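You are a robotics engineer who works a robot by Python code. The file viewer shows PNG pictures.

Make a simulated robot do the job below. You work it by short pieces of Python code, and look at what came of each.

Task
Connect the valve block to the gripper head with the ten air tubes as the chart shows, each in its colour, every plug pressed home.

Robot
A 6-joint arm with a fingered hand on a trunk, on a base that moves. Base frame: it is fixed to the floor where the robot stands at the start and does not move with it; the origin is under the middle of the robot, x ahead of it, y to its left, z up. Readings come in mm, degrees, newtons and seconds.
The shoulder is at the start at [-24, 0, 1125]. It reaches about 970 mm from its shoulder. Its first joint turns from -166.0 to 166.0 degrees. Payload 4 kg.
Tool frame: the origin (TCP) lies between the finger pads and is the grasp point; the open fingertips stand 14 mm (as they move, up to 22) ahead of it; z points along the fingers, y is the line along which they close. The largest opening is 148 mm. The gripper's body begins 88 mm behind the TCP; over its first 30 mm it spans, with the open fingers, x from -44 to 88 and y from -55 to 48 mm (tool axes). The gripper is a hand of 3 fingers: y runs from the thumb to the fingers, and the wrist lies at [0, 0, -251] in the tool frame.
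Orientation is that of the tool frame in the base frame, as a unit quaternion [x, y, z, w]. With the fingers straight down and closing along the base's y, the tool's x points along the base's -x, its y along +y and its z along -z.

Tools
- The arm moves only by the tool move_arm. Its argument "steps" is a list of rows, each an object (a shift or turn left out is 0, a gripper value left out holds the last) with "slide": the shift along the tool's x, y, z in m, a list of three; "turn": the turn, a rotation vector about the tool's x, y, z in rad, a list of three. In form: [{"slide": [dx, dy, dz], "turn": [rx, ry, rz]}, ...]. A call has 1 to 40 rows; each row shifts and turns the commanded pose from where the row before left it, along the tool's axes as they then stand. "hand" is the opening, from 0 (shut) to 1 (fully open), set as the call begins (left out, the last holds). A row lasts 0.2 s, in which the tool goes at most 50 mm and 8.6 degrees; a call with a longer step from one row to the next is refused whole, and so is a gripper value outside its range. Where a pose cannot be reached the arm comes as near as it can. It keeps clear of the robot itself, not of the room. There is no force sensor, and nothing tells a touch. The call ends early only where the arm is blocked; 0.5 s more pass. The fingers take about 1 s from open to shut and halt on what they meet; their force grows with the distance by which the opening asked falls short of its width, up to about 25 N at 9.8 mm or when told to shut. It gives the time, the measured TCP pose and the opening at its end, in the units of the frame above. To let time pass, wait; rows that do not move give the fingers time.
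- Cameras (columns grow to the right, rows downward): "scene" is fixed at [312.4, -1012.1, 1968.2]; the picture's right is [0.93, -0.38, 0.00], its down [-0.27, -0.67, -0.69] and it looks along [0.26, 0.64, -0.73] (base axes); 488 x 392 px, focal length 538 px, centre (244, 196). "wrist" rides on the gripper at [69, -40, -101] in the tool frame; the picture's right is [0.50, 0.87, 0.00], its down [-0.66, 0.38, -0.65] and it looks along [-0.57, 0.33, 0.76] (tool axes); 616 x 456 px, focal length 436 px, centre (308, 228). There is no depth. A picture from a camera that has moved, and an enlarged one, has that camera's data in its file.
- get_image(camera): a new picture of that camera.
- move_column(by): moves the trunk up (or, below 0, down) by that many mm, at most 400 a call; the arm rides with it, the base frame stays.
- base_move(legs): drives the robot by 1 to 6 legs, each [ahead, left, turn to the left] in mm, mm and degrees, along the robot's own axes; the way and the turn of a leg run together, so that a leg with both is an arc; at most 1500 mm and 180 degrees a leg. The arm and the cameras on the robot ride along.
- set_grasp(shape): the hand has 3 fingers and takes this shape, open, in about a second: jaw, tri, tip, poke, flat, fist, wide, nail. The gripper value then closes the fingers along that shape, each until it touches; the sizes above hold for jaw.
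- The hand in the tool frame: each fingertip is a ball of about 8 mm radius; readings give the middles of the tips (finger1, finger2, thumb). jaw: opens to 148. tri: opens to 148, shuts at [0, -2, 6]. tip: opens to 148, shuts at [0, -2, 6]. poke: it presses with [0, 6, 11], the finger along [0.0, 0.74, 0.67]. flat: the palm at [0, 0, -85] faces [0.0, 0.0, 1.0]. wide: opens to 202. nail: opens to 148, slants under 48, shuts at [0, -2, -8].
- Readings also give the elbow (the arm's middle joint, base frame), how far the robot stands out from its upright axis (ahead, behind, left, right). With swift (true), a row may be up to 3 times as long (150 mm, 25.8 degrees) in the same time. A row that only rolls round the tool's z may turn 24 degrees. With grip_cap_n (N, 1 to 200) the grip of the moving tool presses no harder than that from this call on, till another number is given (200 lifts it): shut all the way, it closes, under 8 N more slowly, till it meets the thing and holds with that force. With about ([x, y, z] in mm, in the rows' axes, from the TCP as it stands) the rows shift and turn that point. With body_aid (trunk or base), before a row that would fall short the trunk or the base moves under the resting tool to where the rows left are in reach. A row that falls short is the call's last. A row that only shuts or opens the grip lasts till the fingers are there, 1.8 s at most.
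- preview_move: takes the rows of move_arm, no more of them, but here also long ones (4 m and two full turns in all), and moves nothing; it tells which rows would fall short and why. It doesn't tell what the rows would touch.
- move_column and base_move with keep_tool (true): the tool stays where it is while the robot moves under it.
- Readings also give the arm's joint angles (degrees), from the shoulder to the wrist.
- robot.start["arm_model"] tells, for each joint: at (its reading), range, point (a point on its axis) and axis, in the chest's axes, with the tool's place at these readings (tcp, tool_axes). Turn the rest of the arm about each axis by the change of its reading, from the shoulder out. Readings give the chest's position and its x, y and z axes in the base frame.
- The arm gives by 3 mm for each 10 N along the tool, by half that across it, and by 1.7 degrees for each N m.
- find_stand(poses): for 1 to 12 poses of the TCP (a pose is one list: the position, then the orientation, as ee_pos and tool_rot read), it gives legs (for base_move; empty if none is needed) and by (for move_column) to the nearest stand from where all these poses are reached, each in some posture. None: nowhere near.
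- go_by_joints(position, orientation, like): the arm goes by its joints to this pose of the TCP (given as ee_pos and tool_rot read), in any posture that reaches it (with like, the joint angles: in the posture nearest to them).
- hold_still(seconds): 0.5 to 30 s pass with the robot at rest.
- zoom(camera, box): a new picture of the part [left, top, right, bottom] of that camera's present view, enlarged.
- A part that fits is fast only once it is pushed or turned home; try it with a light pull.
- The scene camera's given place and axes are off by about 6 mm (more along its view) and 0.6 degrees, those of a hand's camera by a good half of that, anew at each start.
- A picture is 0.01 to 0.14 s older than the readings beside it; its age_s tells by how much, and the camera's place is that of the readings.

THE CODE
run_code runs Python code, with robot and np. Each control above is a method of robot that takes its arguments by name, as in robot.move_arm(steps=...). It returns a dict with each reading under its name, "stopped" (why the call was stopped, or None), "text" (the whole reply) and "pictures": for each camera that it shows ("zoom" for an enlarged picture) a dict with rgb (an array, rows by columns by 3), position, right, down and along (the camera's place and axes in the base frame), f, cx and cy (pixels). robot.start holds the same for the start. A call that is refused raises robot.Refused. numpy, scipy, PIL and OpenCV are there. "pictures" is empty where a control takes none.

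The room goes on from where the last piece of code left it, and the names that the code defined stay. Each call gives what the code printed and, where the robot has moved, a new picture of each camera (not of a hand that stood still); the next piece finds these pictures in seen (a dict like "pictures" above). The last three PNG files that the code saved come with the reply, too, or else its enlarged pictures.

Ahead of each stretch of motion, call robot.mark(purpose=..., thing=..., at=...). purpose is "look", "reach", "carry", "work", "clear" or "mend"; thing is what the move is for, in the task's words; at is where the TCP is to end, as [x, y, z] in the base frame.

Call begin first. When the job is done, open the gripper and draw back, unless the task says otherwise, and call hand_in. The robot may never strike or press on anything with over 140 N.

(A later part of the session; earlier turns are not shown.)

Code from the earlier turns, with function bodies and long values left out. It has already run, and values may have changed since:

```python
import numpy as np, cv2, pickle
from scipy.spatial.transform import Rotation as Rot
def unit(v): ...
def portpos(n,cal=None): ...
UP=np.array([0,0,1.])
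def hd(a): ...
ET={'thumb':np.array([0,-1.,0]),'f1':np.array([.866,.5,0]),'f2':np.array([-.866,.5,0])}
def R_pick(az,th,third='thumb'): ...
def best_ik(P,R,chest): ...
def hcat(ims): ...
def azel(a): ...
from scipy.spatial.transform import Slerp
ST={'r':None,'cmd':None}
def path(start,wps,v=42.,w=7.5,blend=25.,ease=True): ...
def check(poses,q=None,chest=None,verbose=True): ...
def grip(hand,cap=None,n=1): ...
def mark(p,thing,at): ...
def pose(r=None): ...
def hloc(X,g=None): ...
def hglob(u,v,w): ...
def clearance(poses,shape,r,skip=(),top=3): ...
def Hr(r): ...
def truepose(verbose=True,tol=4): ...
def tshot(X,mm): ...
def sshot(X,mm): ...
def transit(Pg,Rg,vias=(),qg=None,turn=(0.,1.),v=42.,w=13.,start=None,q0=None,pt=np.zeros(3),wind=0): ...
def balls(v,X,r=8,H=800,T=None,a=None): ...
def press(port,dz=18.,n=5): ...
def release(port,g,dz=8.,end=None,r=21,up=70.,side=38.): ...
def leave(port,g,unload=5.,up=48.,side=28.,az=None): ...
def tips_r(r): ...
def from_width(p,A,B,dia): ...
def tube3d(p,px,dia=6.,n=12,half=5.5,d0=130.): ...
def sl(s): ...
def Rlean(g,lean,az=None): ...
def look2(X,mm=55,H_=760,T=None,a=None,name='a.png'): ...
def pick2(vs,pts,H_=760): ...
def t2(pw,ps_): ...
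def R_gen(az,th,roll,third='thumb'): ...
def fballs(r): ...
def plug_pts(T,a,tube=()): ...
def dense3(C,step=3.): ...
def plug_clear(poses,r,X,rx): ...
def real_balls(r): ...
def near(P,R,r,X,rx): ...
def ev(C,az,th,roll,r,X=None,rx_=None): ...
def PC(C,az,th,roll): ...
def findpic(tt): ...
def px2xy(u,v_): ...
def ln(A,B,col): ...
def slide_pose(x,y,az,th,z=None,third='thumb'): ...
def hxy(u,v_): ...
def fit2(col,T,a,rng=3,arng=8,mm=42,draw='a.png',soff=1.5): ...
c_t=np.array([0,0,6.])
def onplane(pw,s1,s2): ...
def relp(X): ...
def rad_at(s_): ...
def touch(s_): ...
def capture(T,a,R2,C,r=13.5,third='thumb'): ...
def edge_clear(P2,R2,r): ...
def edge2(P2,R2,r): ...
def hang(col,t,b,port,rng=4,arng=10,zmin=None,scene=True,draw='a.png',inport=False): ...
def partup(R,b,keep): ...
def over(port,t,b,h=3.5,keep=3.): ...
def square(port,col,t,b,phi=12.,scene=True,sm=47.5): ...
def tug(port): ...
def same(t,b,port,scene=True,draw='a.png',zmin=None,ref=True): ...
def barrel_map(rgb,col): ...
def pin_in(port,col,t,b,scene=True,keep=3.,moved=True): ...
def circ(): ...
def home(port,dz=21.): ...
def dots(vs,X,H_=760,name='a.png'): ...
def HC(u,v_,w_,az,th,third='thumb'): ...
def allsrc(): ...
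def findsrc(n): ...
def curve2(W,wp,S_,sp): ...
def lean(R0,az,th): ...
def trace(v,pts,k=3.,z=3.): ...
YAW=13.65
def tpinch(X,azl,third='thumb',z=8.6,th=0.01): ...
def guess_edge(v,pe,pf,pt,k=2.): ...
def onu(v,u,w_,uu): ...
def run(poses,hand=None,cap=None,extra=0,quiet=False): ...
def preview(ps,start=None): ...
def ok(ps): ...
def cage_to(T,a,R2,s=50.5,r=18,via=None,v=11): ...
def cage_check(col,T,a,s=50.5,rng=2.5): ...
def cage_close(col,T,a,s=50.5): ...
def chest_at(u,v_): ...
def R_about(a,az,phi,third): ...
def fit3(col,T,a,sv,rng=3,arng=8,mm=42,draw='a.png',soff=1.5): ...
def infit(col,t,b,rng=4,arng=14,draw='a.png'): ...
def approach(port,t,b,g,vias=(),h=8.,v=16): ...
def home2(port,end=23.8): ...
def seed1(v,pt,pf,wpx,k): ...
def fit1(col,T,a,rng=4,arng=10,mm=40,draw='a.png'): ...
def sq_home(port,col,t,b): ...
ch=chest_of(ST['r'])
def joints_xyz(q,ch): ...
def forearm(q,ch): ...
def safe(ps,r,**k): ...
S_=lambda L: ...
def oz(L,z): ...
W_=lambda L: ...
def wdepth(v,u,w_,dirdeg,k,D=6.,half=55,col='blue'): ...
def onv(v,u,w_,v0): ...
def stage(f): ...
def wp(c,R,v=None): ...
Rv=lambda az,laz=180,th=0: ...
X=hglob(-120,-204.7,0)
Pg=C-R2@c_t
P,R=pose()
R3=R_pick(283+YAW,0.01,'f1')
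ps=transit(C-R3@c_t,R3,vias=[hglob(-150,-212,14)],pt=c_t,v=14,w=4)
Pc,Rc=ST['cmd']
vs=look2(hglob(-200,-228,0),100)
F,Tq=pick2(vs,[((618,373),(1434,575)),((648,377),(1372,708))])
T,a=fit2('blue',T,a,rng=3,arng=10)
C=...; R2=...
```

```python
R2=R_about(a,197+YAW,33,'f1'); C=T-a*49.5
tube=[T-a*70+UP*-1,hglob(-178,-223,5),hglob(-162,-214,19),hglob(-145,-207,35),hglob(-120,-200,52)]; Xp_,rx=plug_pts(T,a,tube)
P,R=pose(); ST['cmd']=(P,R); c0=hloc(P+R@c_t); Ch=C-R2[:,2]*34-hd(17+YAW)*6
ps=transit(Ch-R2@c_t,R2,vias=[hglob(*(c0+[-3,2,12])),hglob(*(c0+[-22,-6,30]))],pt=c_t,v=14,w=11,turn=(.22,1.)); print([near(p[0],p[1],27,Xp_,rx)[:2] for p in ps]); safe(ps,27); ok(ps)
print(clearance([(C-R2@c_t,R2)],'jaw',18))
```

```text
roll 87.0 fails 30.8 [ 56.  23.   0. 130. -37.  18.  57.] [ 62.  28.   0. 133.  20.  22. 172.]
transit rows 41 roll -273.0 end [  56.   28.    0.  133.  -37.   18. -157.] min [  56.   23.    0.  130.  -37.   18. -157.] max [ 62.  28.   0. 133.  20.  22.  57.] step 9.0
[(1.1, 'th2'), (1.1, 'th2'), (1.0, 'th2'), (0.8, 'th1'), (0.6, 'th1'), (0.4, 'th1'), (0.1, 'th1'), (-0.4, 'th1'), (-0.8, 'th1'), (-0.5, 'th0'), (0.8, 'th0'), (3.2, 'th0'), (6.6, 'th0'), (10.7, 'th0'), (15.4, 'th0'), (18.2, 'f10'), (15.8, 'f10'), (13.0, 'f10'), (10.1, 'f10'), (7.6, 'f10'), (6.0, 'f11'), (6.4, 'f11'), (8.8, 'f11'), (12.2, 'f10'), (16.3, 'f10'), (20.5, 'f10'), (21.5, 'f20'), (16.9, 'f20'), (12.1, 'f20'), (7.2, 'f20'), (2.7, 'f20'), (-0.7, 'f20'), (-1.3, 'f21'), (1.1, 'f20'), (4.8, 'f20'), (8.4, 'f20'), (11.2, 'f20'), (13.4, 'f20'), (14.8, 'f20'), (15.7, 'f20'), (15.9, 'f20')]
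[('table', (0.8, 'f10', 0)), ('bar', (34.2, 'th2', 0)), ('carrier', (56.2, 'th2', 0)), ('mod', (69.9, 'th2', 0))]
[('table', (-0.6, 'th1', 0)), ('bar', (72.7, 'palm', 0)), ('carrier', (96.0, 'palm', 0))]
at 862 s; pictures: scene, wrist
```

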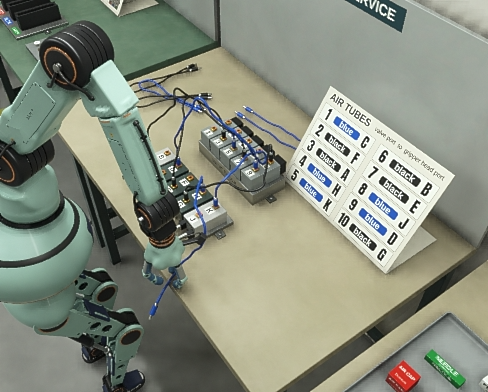

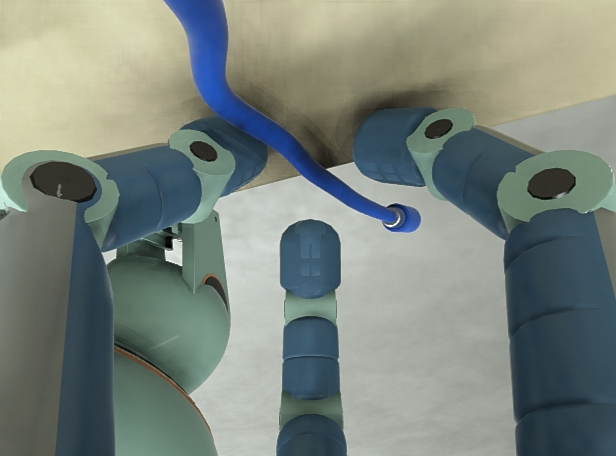

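```python
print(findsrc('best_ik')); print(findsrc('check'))
q0=np.array(ST['r']['joint angles'],float)
for third,azs in (('f1',(210,220,230)),('thumb',(185,195,205))):
  for az in azs:
    R2=R_about(a,az+YAW,34,third); C=T-a*49; o=best_ik(C-R2@c_t,R2,ch); print(third,az,clearance([(C-R2@c_t,R2)],'jaw',18)[0],o if not isinstance(o,tuple) else [np.round(x) for x in o])
```

```text
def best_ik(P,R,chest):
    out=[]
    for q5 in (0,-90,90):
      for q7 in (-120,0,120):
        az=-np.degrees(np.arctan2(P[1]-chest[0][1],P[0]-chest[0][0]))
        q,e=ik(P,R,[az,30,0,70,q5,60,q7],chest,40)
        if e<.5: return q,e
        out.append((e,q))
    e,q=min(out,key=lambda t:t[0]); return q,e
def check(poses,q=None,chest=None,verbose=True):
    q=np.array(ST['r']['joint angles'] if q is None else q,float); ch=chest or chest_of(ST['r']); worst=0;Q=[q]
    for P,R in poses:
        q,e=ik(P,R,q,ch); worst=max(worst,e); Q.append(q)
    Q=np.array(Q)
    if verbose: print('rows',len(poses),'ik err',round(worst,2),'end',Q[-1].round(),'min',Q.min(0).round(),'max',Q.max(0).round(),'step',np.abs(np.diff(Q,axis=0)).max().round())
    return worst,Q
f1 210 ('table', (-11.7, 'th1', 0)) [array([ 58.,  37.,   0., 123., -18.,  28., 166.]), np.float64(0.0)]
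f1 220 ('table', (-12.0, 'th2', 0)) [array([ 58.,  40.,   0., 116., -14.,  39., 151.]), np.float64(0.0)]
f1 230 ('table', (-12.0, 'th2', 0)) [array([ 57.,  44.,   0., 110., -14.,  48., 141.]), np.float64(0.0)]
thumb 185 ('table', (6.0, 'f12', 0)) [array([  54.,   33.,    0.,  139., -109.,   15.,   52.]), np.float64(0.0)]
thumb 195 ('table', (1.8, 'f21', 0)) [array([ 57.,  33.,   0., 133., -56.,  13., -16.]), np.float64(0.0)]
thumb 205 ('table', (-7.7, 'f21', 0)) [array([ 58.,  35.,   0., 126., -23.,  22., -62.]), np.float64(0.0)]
at 862 s; pictures: none, as the robot has not moved
```

```python
R2=R_about(a,192+YAW,33,'thumb'); C=T-a*49.3; Ch=C-R2[:,2]*42-hd(12+YAW)*8
P,R=pose(); ST['cmd']=(P,R); c0=hloc(P+R@c_t)
ps=path((P,R),[wp(c0+[1,4,5],R,5),wp(c0+[-6,4,22],R,12),wp(c0+[-36,-6,42],R@Rot.from_rotvec([0,0,-.35]).as_matrix(),18),(Ch-R2@c_t,R2,14)],w=17)
e,Q=check(ps); print([near(p[0],p[1],27,Xp_,rx)[:2] for p in ps]); safe(ps,27); ok(ps)
```

```text
rows 14 ik err 0.05 end [ 55.  26.   0. 137. -53.  16. -14.] min [ 55.  21.   0. 130. -53.  16. -14.] max [ 66.  27.   0. 137.  20.  27.  58.] step 13.0
[(1.8, 'th2'), (2.2, 'th1'), (1.7, 'th0'), (10.2, 'th0'), (27.2, 'th0'), (39.8, 'th0'), (34.5, 'f10'), (25.8, 'f10'), (18.1, 'f11'), (12.6, 'f11'), (12.1, 'f10'), (14.4, 'f10'), (18.0, 'f10'), (19.4, 'f10')]
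[('table', (2.1, 'f10', 0)), ('bar', (33.7, 'th2', 0)), ('carrier', (55.7, 'th2', 0)), ('mod', (69.1, 'th2', 1))]
at 862 s; pictures: scene, wrist
```

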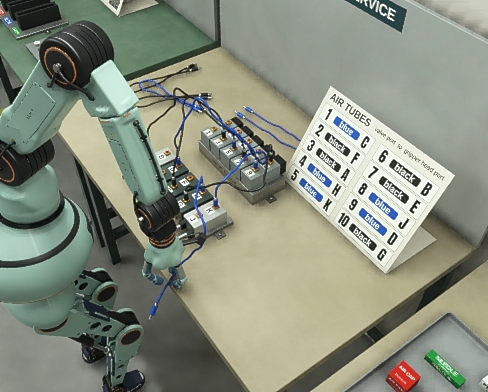

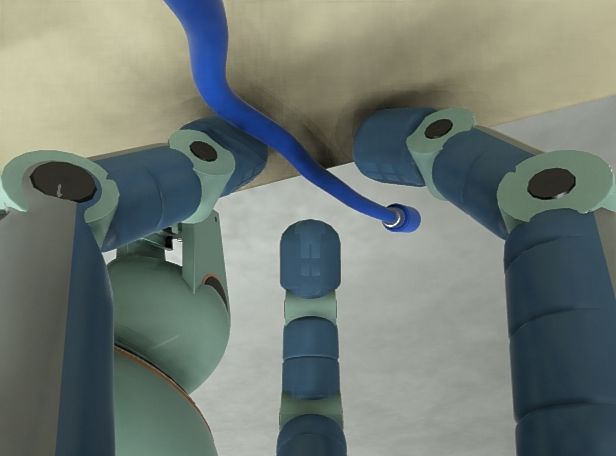

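```python
mark('reach','blue tube 4-H',C-R2@c_t); run(ps,hand=Hr(27),extra=1)
vs=look2(T-a*35,70,T=T,a=a)
```

```text
t 865.6 P [ 387.88 -261.44  869.32] dP [ 1.47 -3.28  0.91] dR [-0.04  0.37  0.2 ] w 37.8 tips [[22.9, 12.7, 5.4], [-24.2, 13.8, 5.8], [0.5, -26.9, 6.6]] q [ 55.  26.   0. 136. -52.  16. -15.]
at 866 s; pictures: scene, wrist, a.png
```

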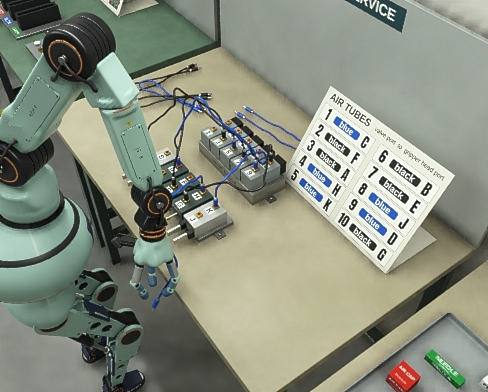

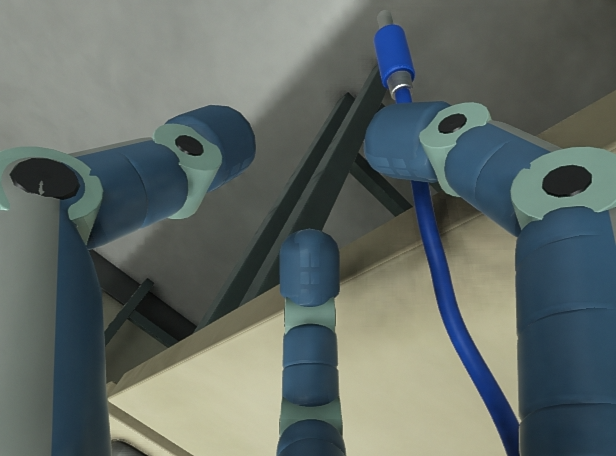

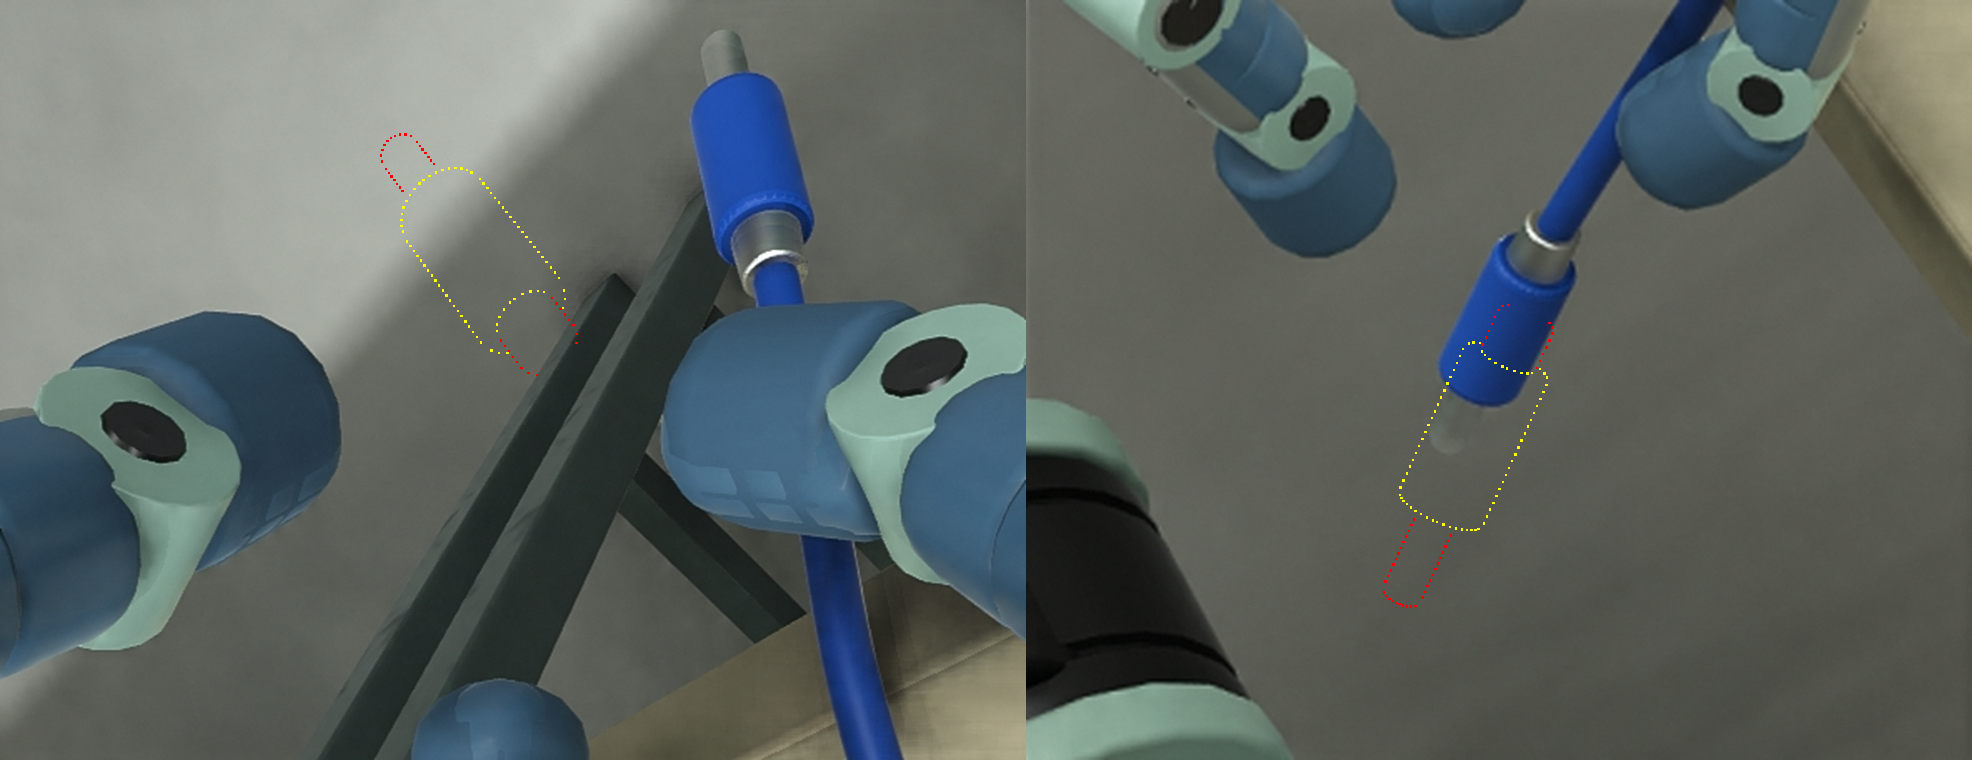

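```python
F,Tq=pick2(vs,[((776,275),(1553,228)),((722,48),(1447,440))]); a=unit(Tq-F); T=F+a*45; print(azel(a))
T,a=fit2('blue',T,a,rng=3,arng=10)
v1=sshot(hglob(-120,-170,60),200); balls(v1,[],H=700).save('b.png')
for az in (160,170,180,190):
    R2=R_about(a,az+YAW,33,'thumb'); C=T-a*49.3; o=best_ik(C-R2@c_t,R2,ch); print(az,clearance([(C-R2@c_t,R2)],'jaw',18)[0],[np.round(x) for x in o])
```

```text
[ 392.09 -246.06  803.66] [0.44 0.44]
[ 370.27 -250.76  765.57] [0.61 0.61]
(-167.9, -59.6)
refined [ 370.73 -251.34  762.97] (-168.3, -60.0) n 270 inl 207 med 0.038 off [-1.53 -0.71] sd [0.07 0.11 0.35]
tip H [-235.3 -221.8  -86.2] (-168.3, -60.0) s50 [-210.4 -222.6  -42.9]
f1: s 91.0 lat -9.5 up 29.3 z 7.3 | f2: s 104.3 lat 35.3 up 22.8 z 15.5 | th: s 86.8 lat 19.5 up 64.2 z 21.0 r [26.2 27.9 26.9] tz [5.4 5.8 6.6]
160 ('table', (-12.0, 'f12', 0)) [array([ 61.,  34.,   0., 140., -15.,  -8., -27.]), np.float64(0.0)]
170 ('table', (-7.6, 'f12', 0)) [array([  65.,   35.,    0.,  136.,   88.,    7., -143.]), np.float64(0.0)]
180 ('table', (0.2, 'f22', 0)) [array([  67.,   36.,    0.,  132.,   48.,   14., -114.]), np.float64(0.0)]
190 ('table', (-7.8, 'f22', 0)) [array([  68.,   38.,    0.,  127.,   33.,   22., -111.]), np.float64(0.0)]
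at 866 s; pictures: a.png, b.png
```

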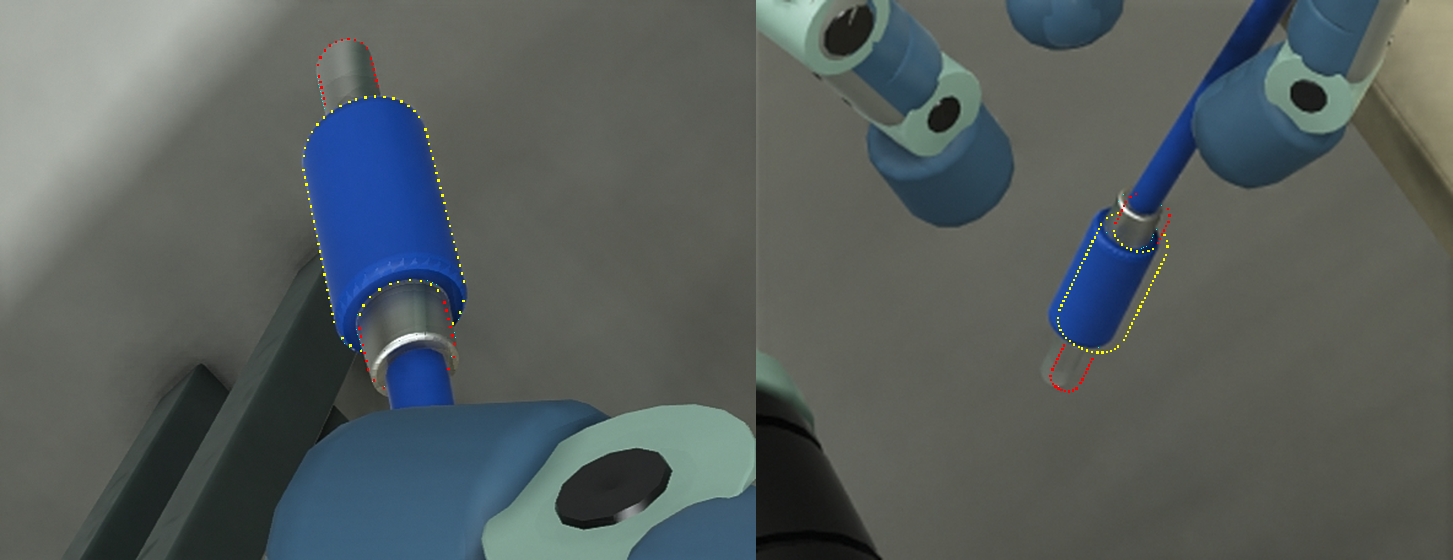

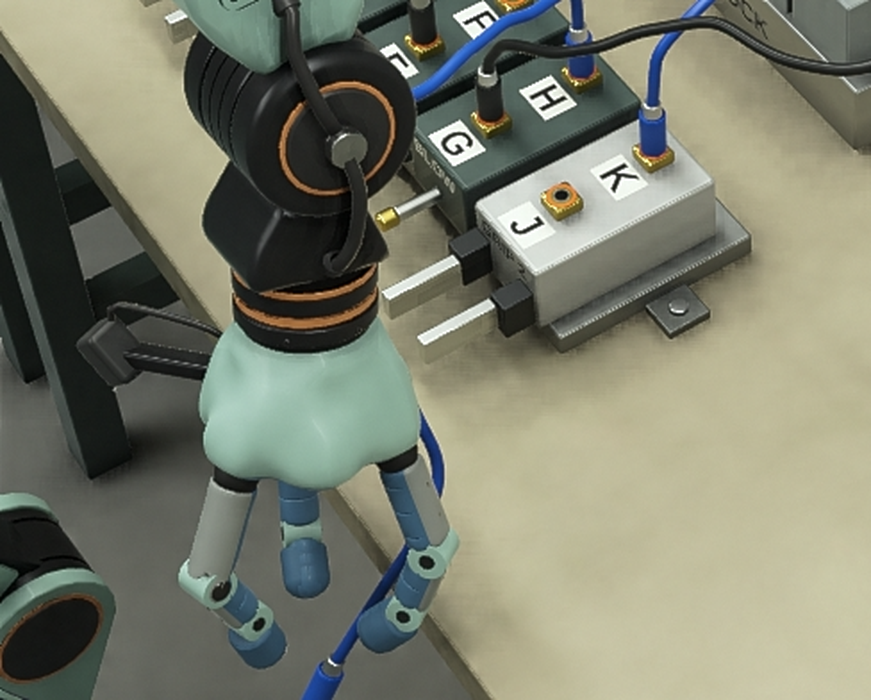

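```python
truepose(verbose=False); T,a=fit2('blue',T,a,rng=2,arng=5)
R2=R_about(a,178+YAW,36,'thumb'); C=T-a*49.3
tube=[T-a*70,hglob(-192,-222,-13),hglob(-179,-221,3),hglob(-165,-218,19),hglob(-150,-212,40)]; Xp_,rx=plug_pts(T,a,tube)
P,R=pose(); ST['cmd']=(P,R); n_=unit(hd(178+YAW)-a*(hd(178+YAW)@a))
ps=transit(C-R2@c_t,R2,vias=[C+n_*32-a*22,C+n_*14-a*6],pt=c_t,v=9,w=3,turn=(0,.75)); print([near(p[0],p[1],19,Xp_,rx)[:2] for p in ps]); safe(ps,19); ok(ps)
```

```text
refined [ 370.73 -251.25  763.17] (-168.3, -60.2) n 334 inl 244 med 0.073 off [-1.51 -0.61] sd [0.07 0.12 0.36]
tip H [-235.3 -221.7  -86. ] (-168.3, -60.2) s50 [-210.4 -222.6  -42.7]
f1: s 90.9 lat -9.4 up 29.1 z 7.3 | f2: s 104.2 lat 35.3 up 22.5 z 15.5 | th: s 86.7 lat 19.6 up 63.9 z 21.0 r [26.2 27.9 26.9] tz [5.4 5.8 6.6]
transit rows 17 roll 14.0 end [  68.   36.    0.  134.   68.   14. -133.] min [  55.   26.    0.  134.  -52.    7. -133.] max [ 70.  36.   0. 137.  68.  16. -15.] step 21.0
[(21.7, 'f11'), (21.2, 'f10'), (20.1, 'f10'), (19.2, 'f10'), (18.6, 'f10'), (17.9, 'f10'), (16.8, 'f10'), (15.3, 'f10'), (12.5, 'f20'), (10.2, 'f20'), (8.3, 'f20'), (6.7, 'f20'), (5.6, 'f20'), (5.6, 'f20'), (3.6, 'th0'), (1.5, 'th0'), (0.9, 'th0')]
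[('table', (1.8, 'f12', 16)), ('bar', (70.9, 'f12', 16)), ('carrier', (105.7, 'f12', 16)), ('mod', (115.7, 'palm', 0))]
at 866 s; pictures: scene, wrist, a.png
```

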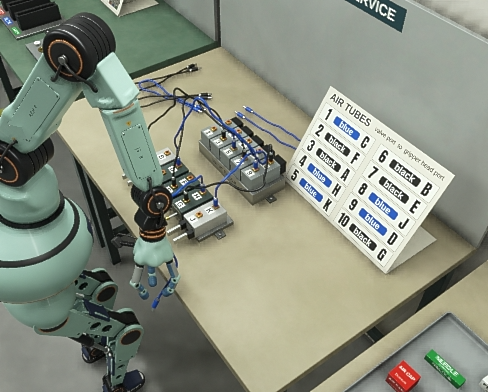

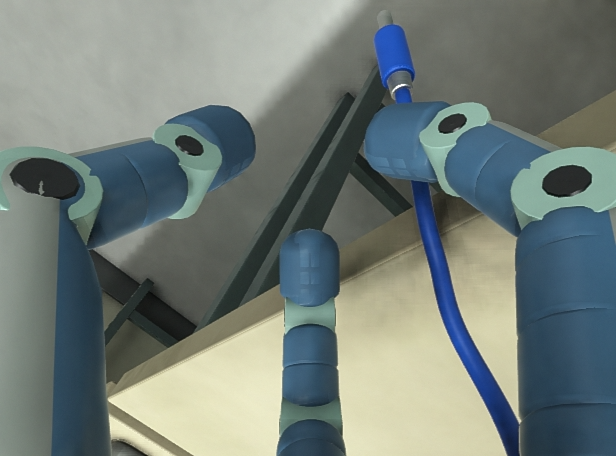

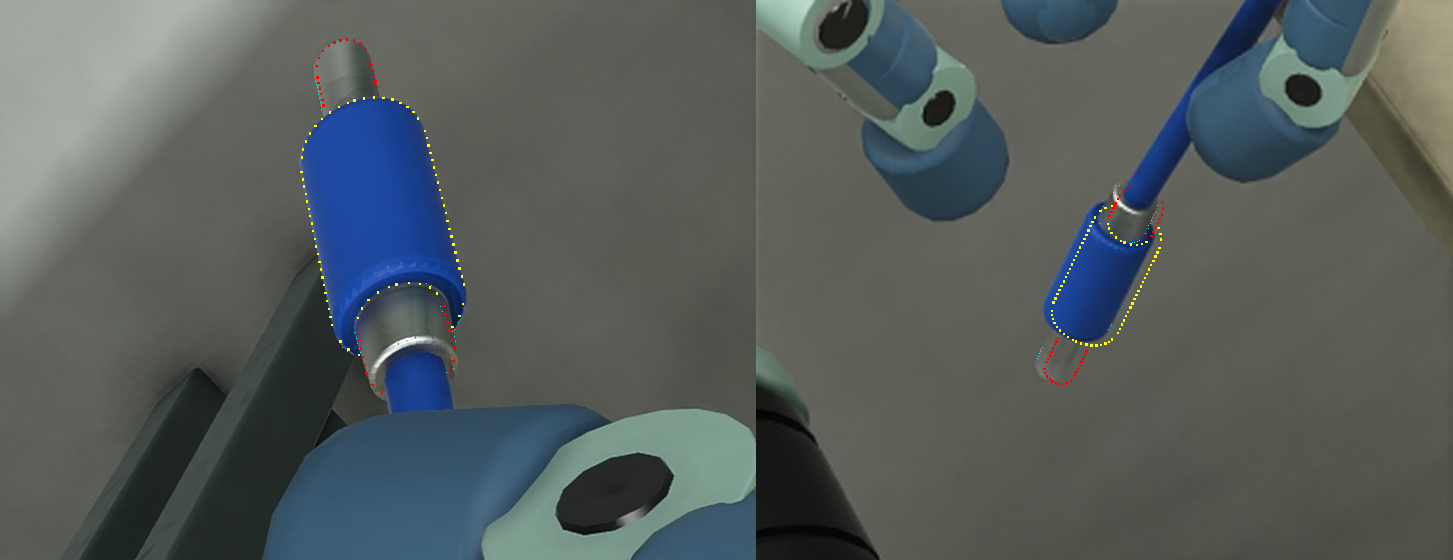

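```python
run(ps,hand=Hr(19),extra=2)
T,a=cage_check('blue',T,a,s=49.3)
```

```text
t 869.4 P [ 392.9  -245.29  811.4 ] dP [-1.21  1.1  -0.5 ] dR [ 0.    0.04 -0.6 ] w 22.4 tips [[17.7, 9.2, 6.0], [-17.2, 10.0, 6.1], [-0.2, -19.0, 5.9]] q [  68.   36.    0.  134.   69.   13. -134.]
refined [ 375.22 -244.72  759.23] (-172.6, -64.5) n 267 inl 196 med 0.062 off [0.43 0.12] sd [0.11 0.11 0.28]
tip H [-229.4 -216.4  -90. ] (-172.6, -64.5) s50 [-208.  -218.8  -44.8]
f1: s 53.8 lat -15.4 up -3.3 z -42.8 | f2: s 55.1 lat 19.3 up -6.0 z -42.8 | th: s 39.7 lat 4.2 up 19.7 z -45.7 r [19.9 19.9 19. ] tz [6.  6.1 5.9]
centre off: along -0.4 tool xy [-2.5 -2.9 -1.7]
at 869 s; pictures: scene, wrist, a.png
```

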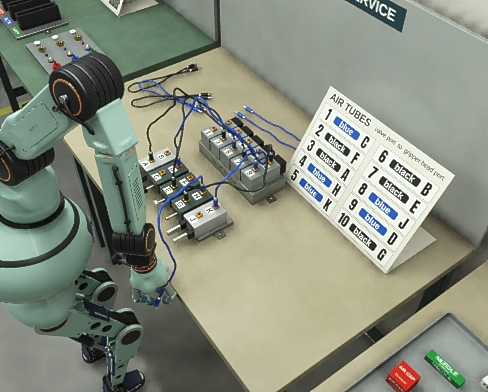

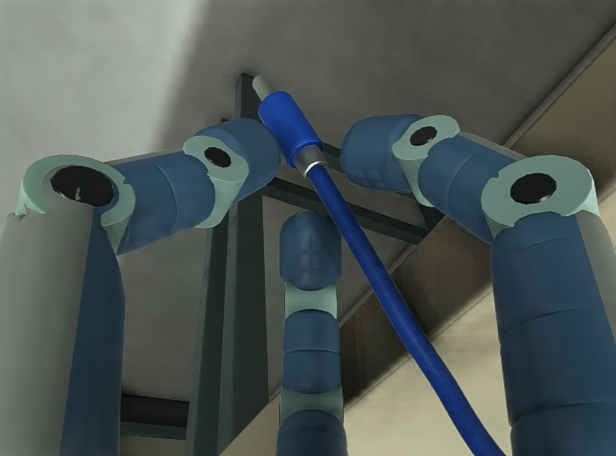

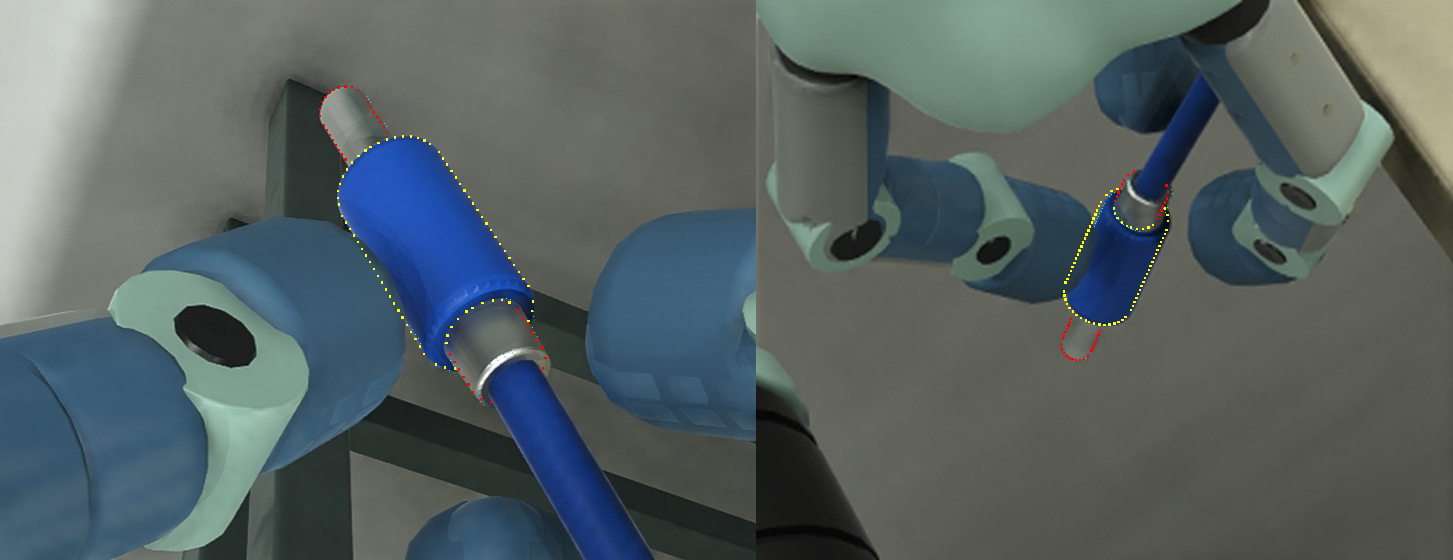

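```python
R3=R_about(a,177+YAW,34,'thumb'); P,R=pose(); d=(T-a*49.3)-circ(); ST['cmd']=(P,R); C=P+R@c_t+d
print(clearance([(C-R3@c_t,R3)],'jaw',18)[0])
run([((P+C-R3@c_t)/2,Slerp([0,1],Rot.from_matrix([R,R3]))(.5).as_matrix()),(C-R3@c_t,R3)],hand=Hr(17),quiet=True,extra=1); grip(0,14)
b=unit(np.array([0,0,1.])+ET['thumb']*np.tan(np.radians(25))); t=c_t+b*53
t,b=infit('blue',t,b)
```

```text
('table', (1.4, 'f12', 0))
t 871.9 P [ 396.5  -241.82  809.61] dP [ 1.49  0.64 -0.02] dR [-0.24 -0.    0.5 ] w 0.1 tips [[8.9, 2.9, 8.1], [-8.7, 2.9, 7.4], [0.4, -9.4, 5.3]] q [  70.   36.    0.  134.   73.   16. -139.]
t [ -5.04 -19.38  57.6 ] b [-0.12 -0.37  0.92] phi 23.3 s 54.2
at 872 s; pictures: scene, wrist, a.png
```

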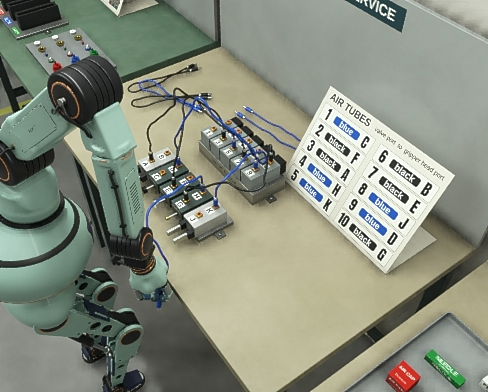

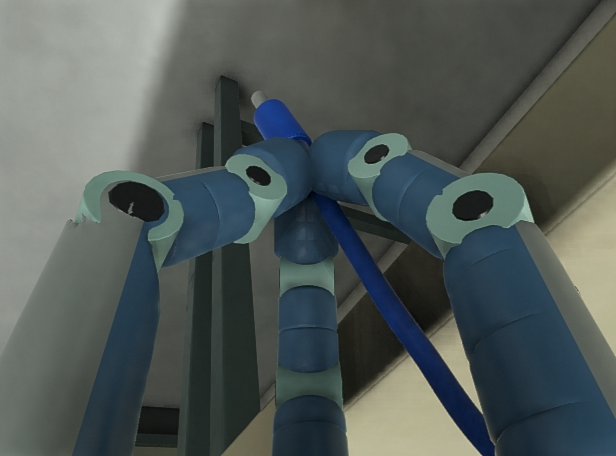

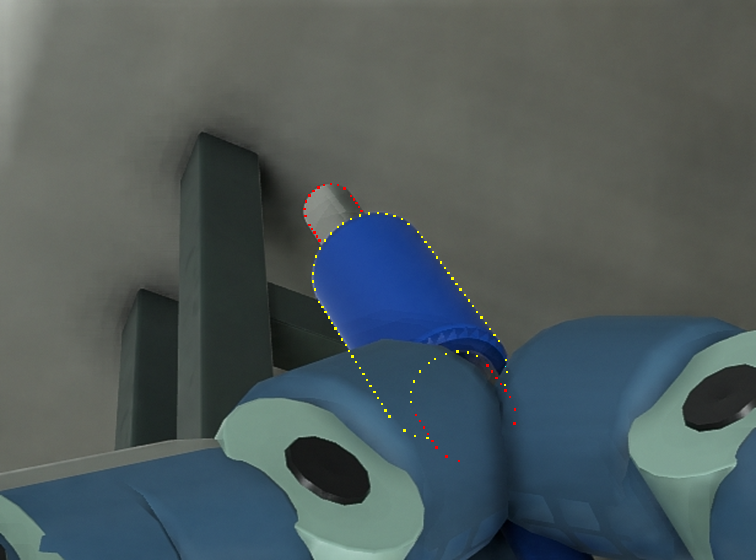

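```python
P,R=pose(); ST['cmd']=(P,R); c0=hloc(P+R@c_t)
ps=path((P,R),[wp(c0+[-9,0,22],R,10),wp((-212,-205,70),Rv(177,40,3),22),wp((-150,-100,270),Rv(160,180,8)),wp((-70,20,375),Rv(122,180,8)),wp((40,95,400),Rv(85)),wp((165,90,385),Rv(55))],v=32,w=9)
e,Q=check(ps); safe(ps,10); ok(ps)
mark('carry','blue tube 4-H',ps[-1][0]); run(ps,extra=2)
truepose(); v1=sshot(hglob(110,0,200),260); v0=tshot(hglob(150,20,150),260); vs=[v0,v1]; hcat([balls(v_,[],H=760) for v_ in vs]).save('a.png')
```

```text
rows 30 ik err 0.04 end [  1.  14.   0.  70.   0.  89. 123.] min [   1.  -16.    0.   70.   -0.   16. -139.] max [ 71.  36.   0. 136.  73.  89. 123.] step 13.0
[('table', (5.2, 'f11', 0)), ('bar', (74.5, 'f12', 0)), ('carrier', (109.1, 'f12', 0)), ('plate', (119.8, 'f12', 0))]
t 879.0 P [ 686.56  142.88 1241.98] dP [ 0.41 -3.28  1.78] dR [ 0.21 -0.42 -0.45] w 0.1 tips [[6.7, 1.4, 6.8], [-8.3, 3.9, 7.2], [-0.2, -7.9, 5.2]] q [  2.  14.   0.  69.   0.  88. 123.]
ports ['F', 'J'] shift [-0.59  0.14  0.27] rot [-0.    0.06 -0.03] res 0.08
at 879 s; pictures: scene, wrist, a.png
```

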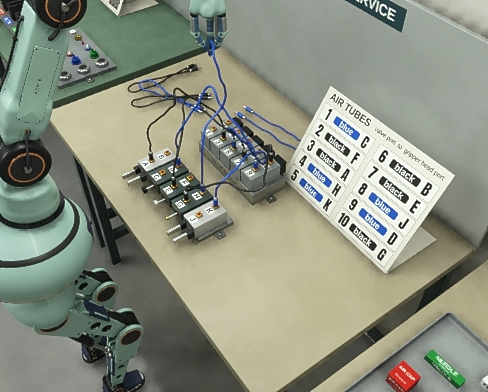

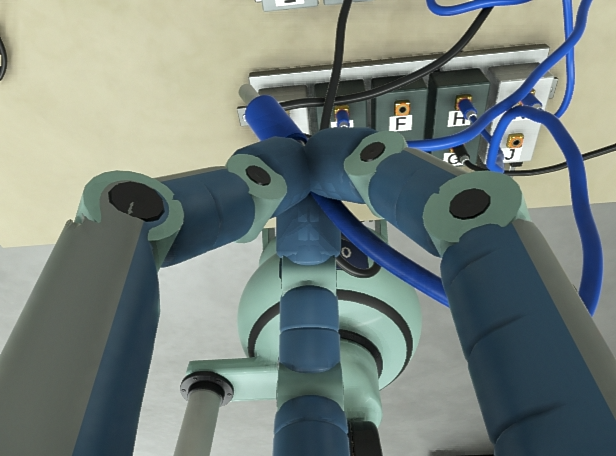

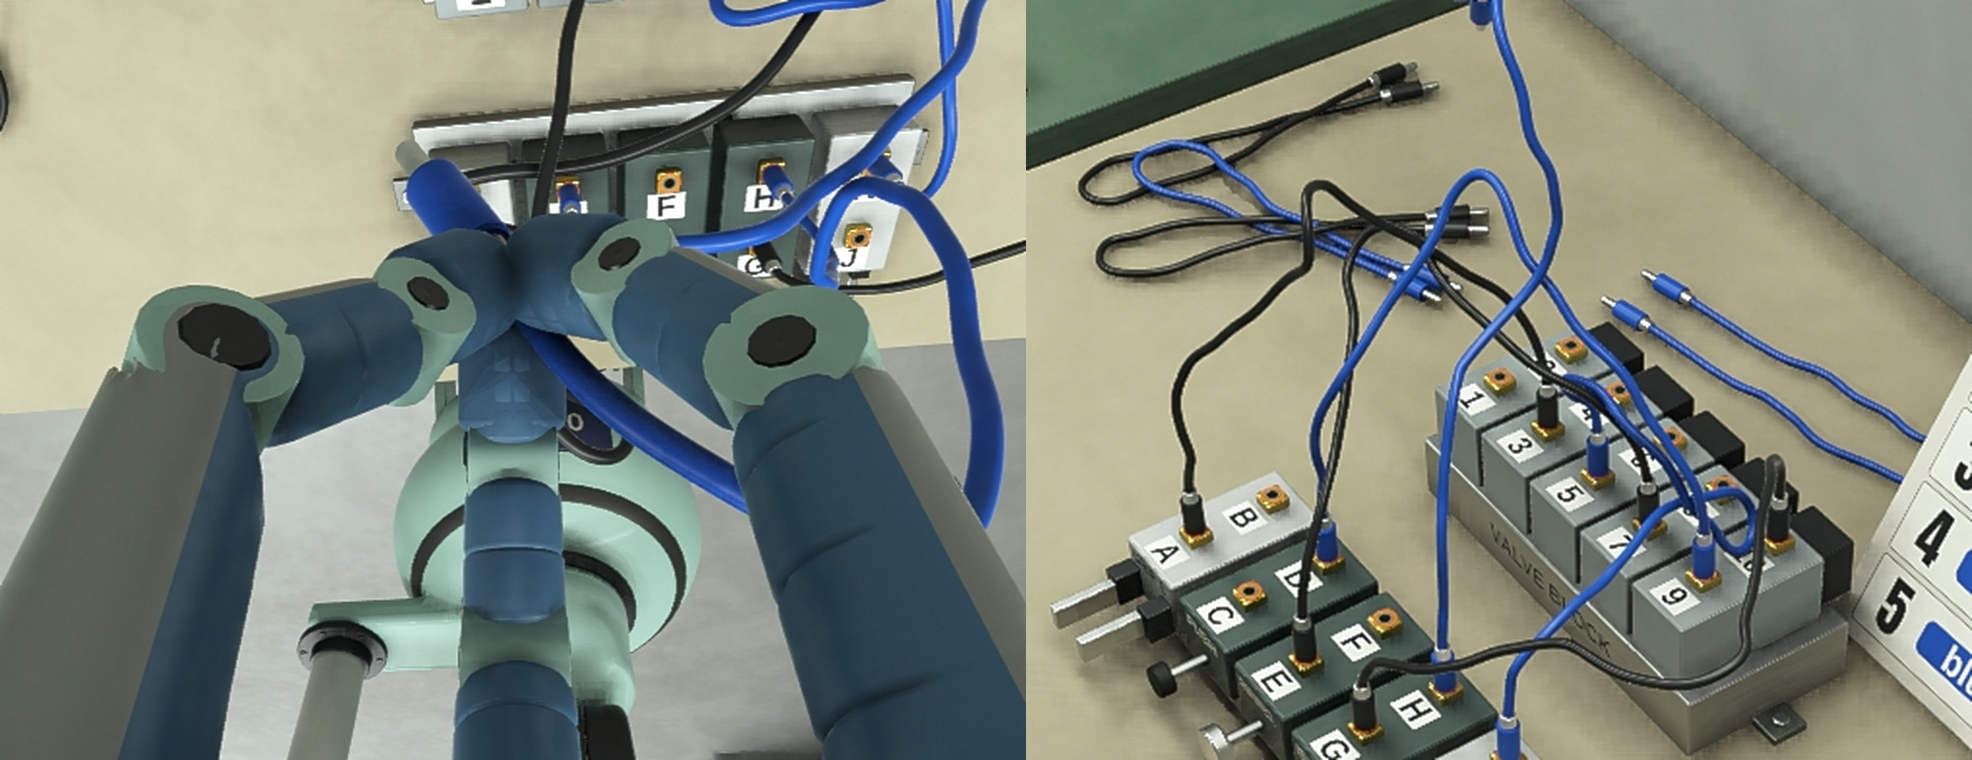

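```python
t,b=infit('blue',t,b,rng=2.5,arng=10,draw='b.png')
approach('4',t,b,222+YAW,vias=[hglob(228,72,280),hglob(234,60,180)],h=9,v=22)
t,b=hang('blue',t,b,'4')
```

```text
t [ -4.65 -24.16  56.27] b [-0.11 -0.45  0.88] phi 27.9 s 55.3
transit rows 16 roll 27.0 end [ -3.  48.   0.  51. -18.  95. 157.] min [ -3.  14.   0.  51. -18.  88. 123.] max [  2.  48.   0.  69.   0.  95. 157.] step 4.0
[('plug3', (39.8, 'f20', 15)), ('fit4', (49.7, 'th0', 15)), ('valve', (57.6, 'th0', 15)), ('fit2', (60.1, 'th0', 15))]
t 882.5 P [ 754.56  128.67 1020.97] dP [-1.29  0.44  0.31] dR [-0.06  0.43  0.01] w 0.1 tips [[6.7, 1.4, 6.8], [-8.2, 5.1, 7.3], [-0.2, -7.9, 5.2]] q [ -3.  49.   0.  51. -18.  96. 157.]
refined [750.73 127.04 960.11] (97.9, -86.4) n 230 inl 158 med 0.086 off [0.22 0.18] sd [0.17 0.04 0.23]
t [ -7.53 -24.39  55.57] b [-0.16 -0.49  0.86] phi 30.9 tip-port [-3.69  3.4   9.68] lean [-0.5   3.58]
at 883 s; pictures: scene, wrist, b.png, a.png
```

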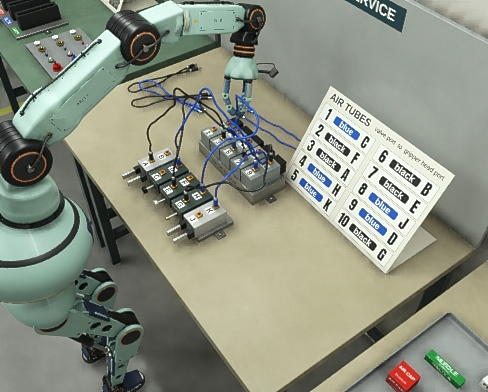

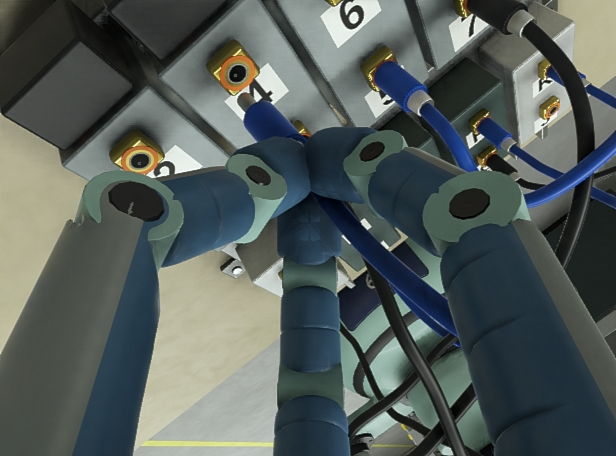

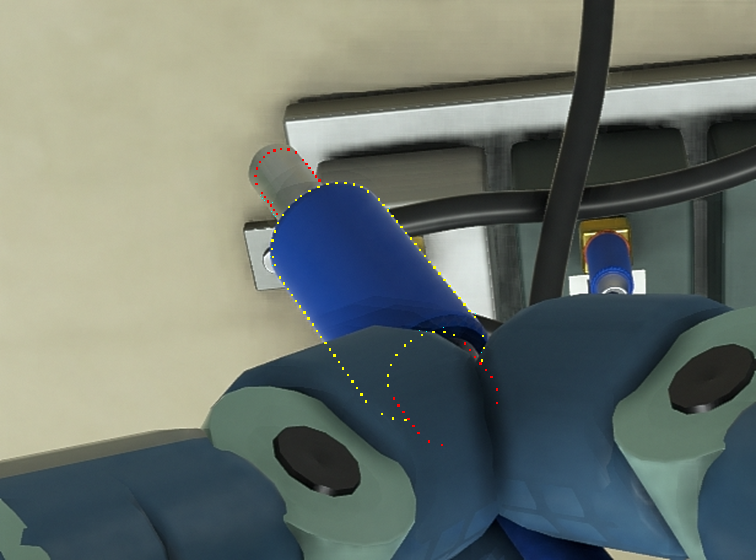

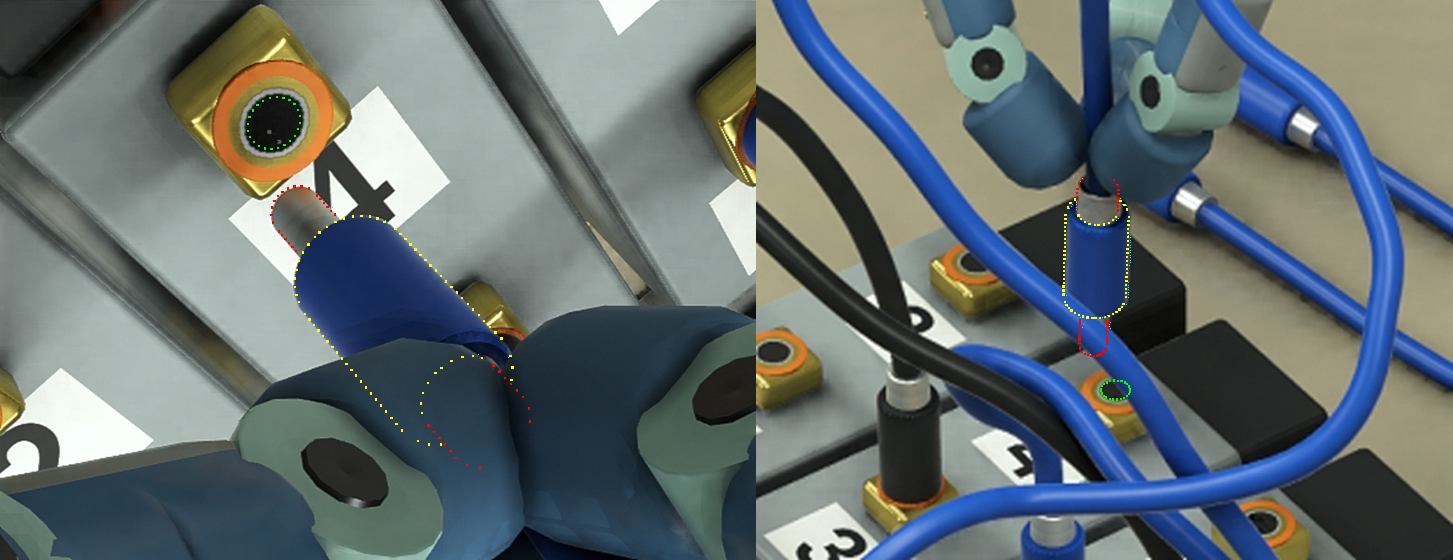

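```python
t,b=pin_in('4','blue',t,b,moved=False)
```

```text
moved [ 0.42  0.03 -0.77] phi 30.3 tip-port [-1.01  1.25  2.24] lean [-0.75  3.17]
refined [753.79 123.58 946.46] (89.5, -85.7) n 161 inl 130 med 0.04 off [0.82 0.33] sd [0.17 0.04 0.23]
t [ -7.51 -24.33  53.59] b [-0.16 -0.5   0.85] phi 31.8 tip-port [-0.63 -0.06 -3.98] lean [0.04 4.25]
at 885 s; pictures: scene, wrist, a.png
```

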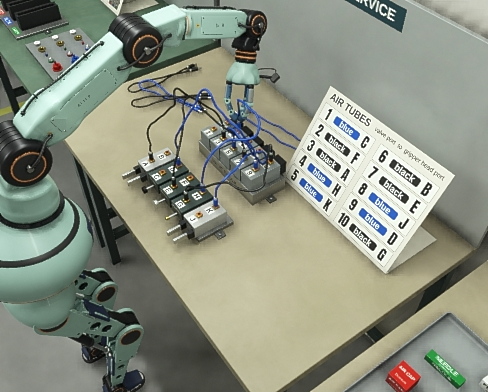

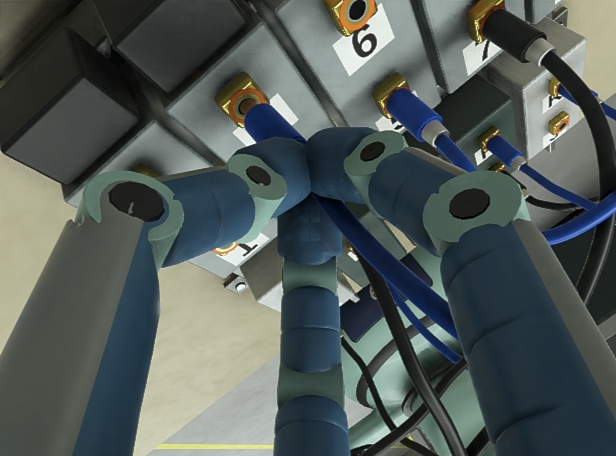

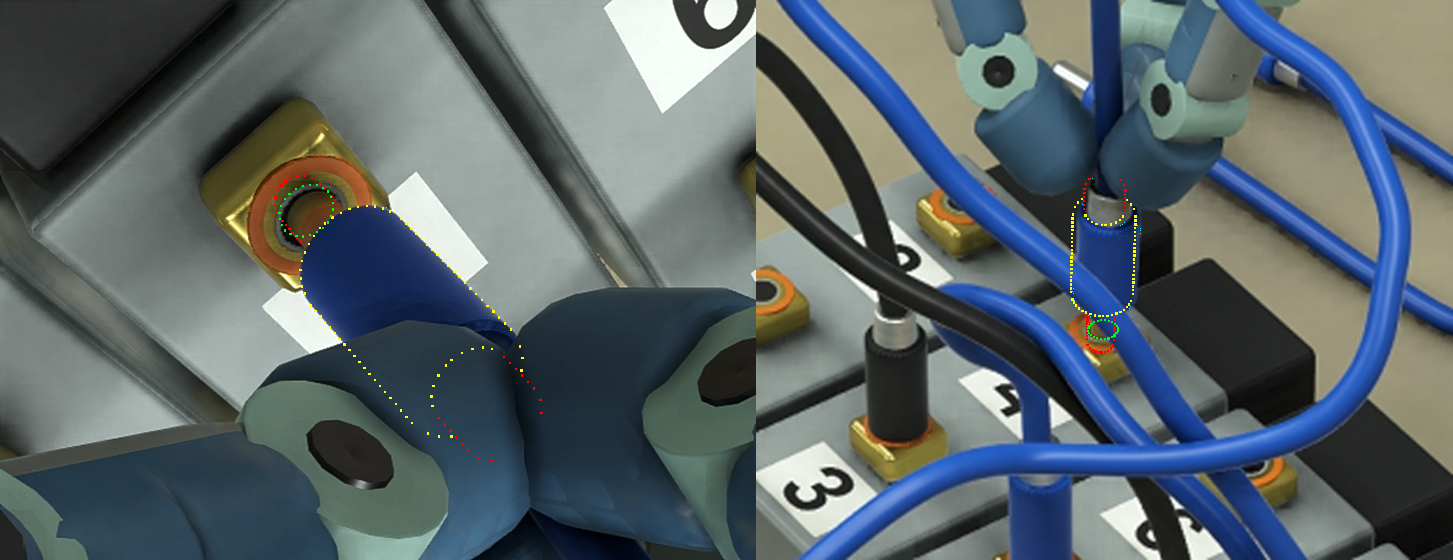

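```python
t,b=square('4','blue',t,b,phi=12); print(circ()-portpos('4'))
```

```text
refined [754.9  124.38 942.81] (70.1, -88.5) n 156 inl 119 med 0.052 off [0.3  0.22] sd [0.15 0.05 0.27]
t [-2.82 -9.37 60.4 ] b [-0.08 -0.22  0.97] phi 13.7 tip-port [ 0.48  0.74 -7.63] lean [0.53 1.45]
[ 0.04  2.55 47.49]
at 886 s; pictures: scene, wrist, a.png
```

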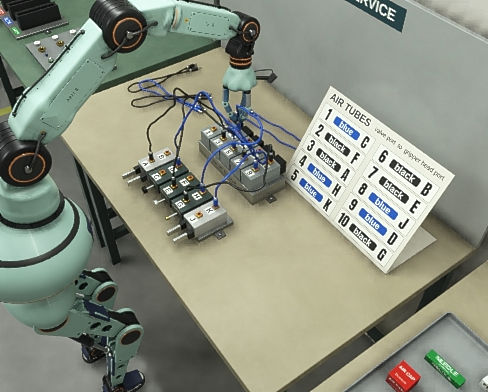

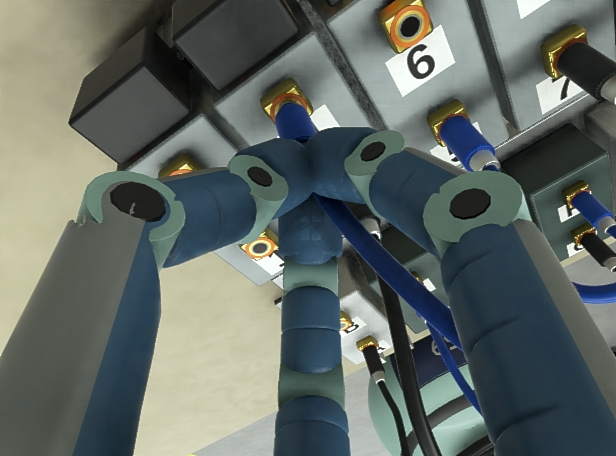

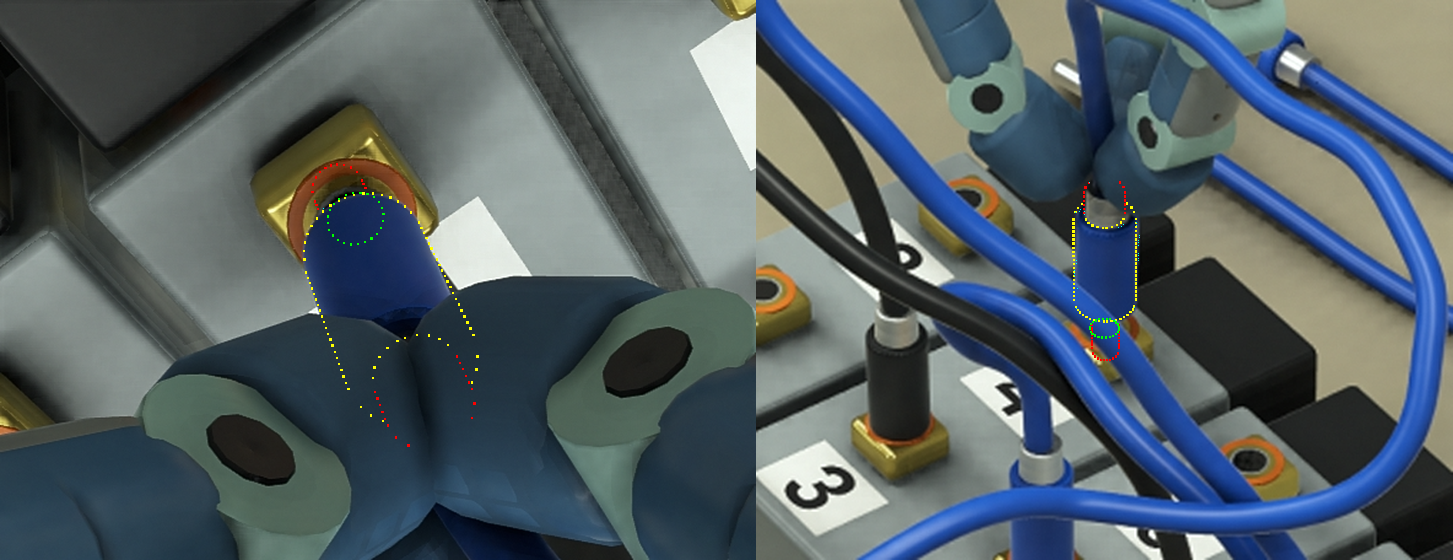

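```python
home2('4',end=24.5); tug('4')
```

```text
top [ 0.04  2.55 47.49]
t 887.7 P [756.19 124.94 990.4 ] dP [-0.12 -0.46  9.48] dR [-0.06 -0.52 -0.01] w 0.8 tips [[7.9, 3.5, 6.1], [-7.9, 6.0, 6.3], [0.5, -5.9, 3.4]] q [  1.  39.   0.  71.  -9.  71. 155.]
[-0.27 -0.77 35.17]
t 889.0 P [756.26 124.61 994.88] dP [-0.04 -0.8  -0.02] dR [ 0.1  -0.21  0.05] w 0.0 tips [[7.6, 2.6, 7.2], [-7.9, 6.7, 7.0], [-0.4, -5.4, 5.1]] q [  1.  39.   0.  70.  -9.  72. 154.]
t 889.9 P [756.16 125.33 991.24] dP [-0.15 -0.08  9.76] dR [-0.06 -0.56 -0.  ] w 0.0 tips [[7.8, 3.1, 6.1], [-8.3, 6.8, 6.8], [0.2, -6.1, 4.4]] q [  1.  39.   0.  71.  -9.  71. 155.]
at 890 s; pictures: scene, wrist, b.png
```

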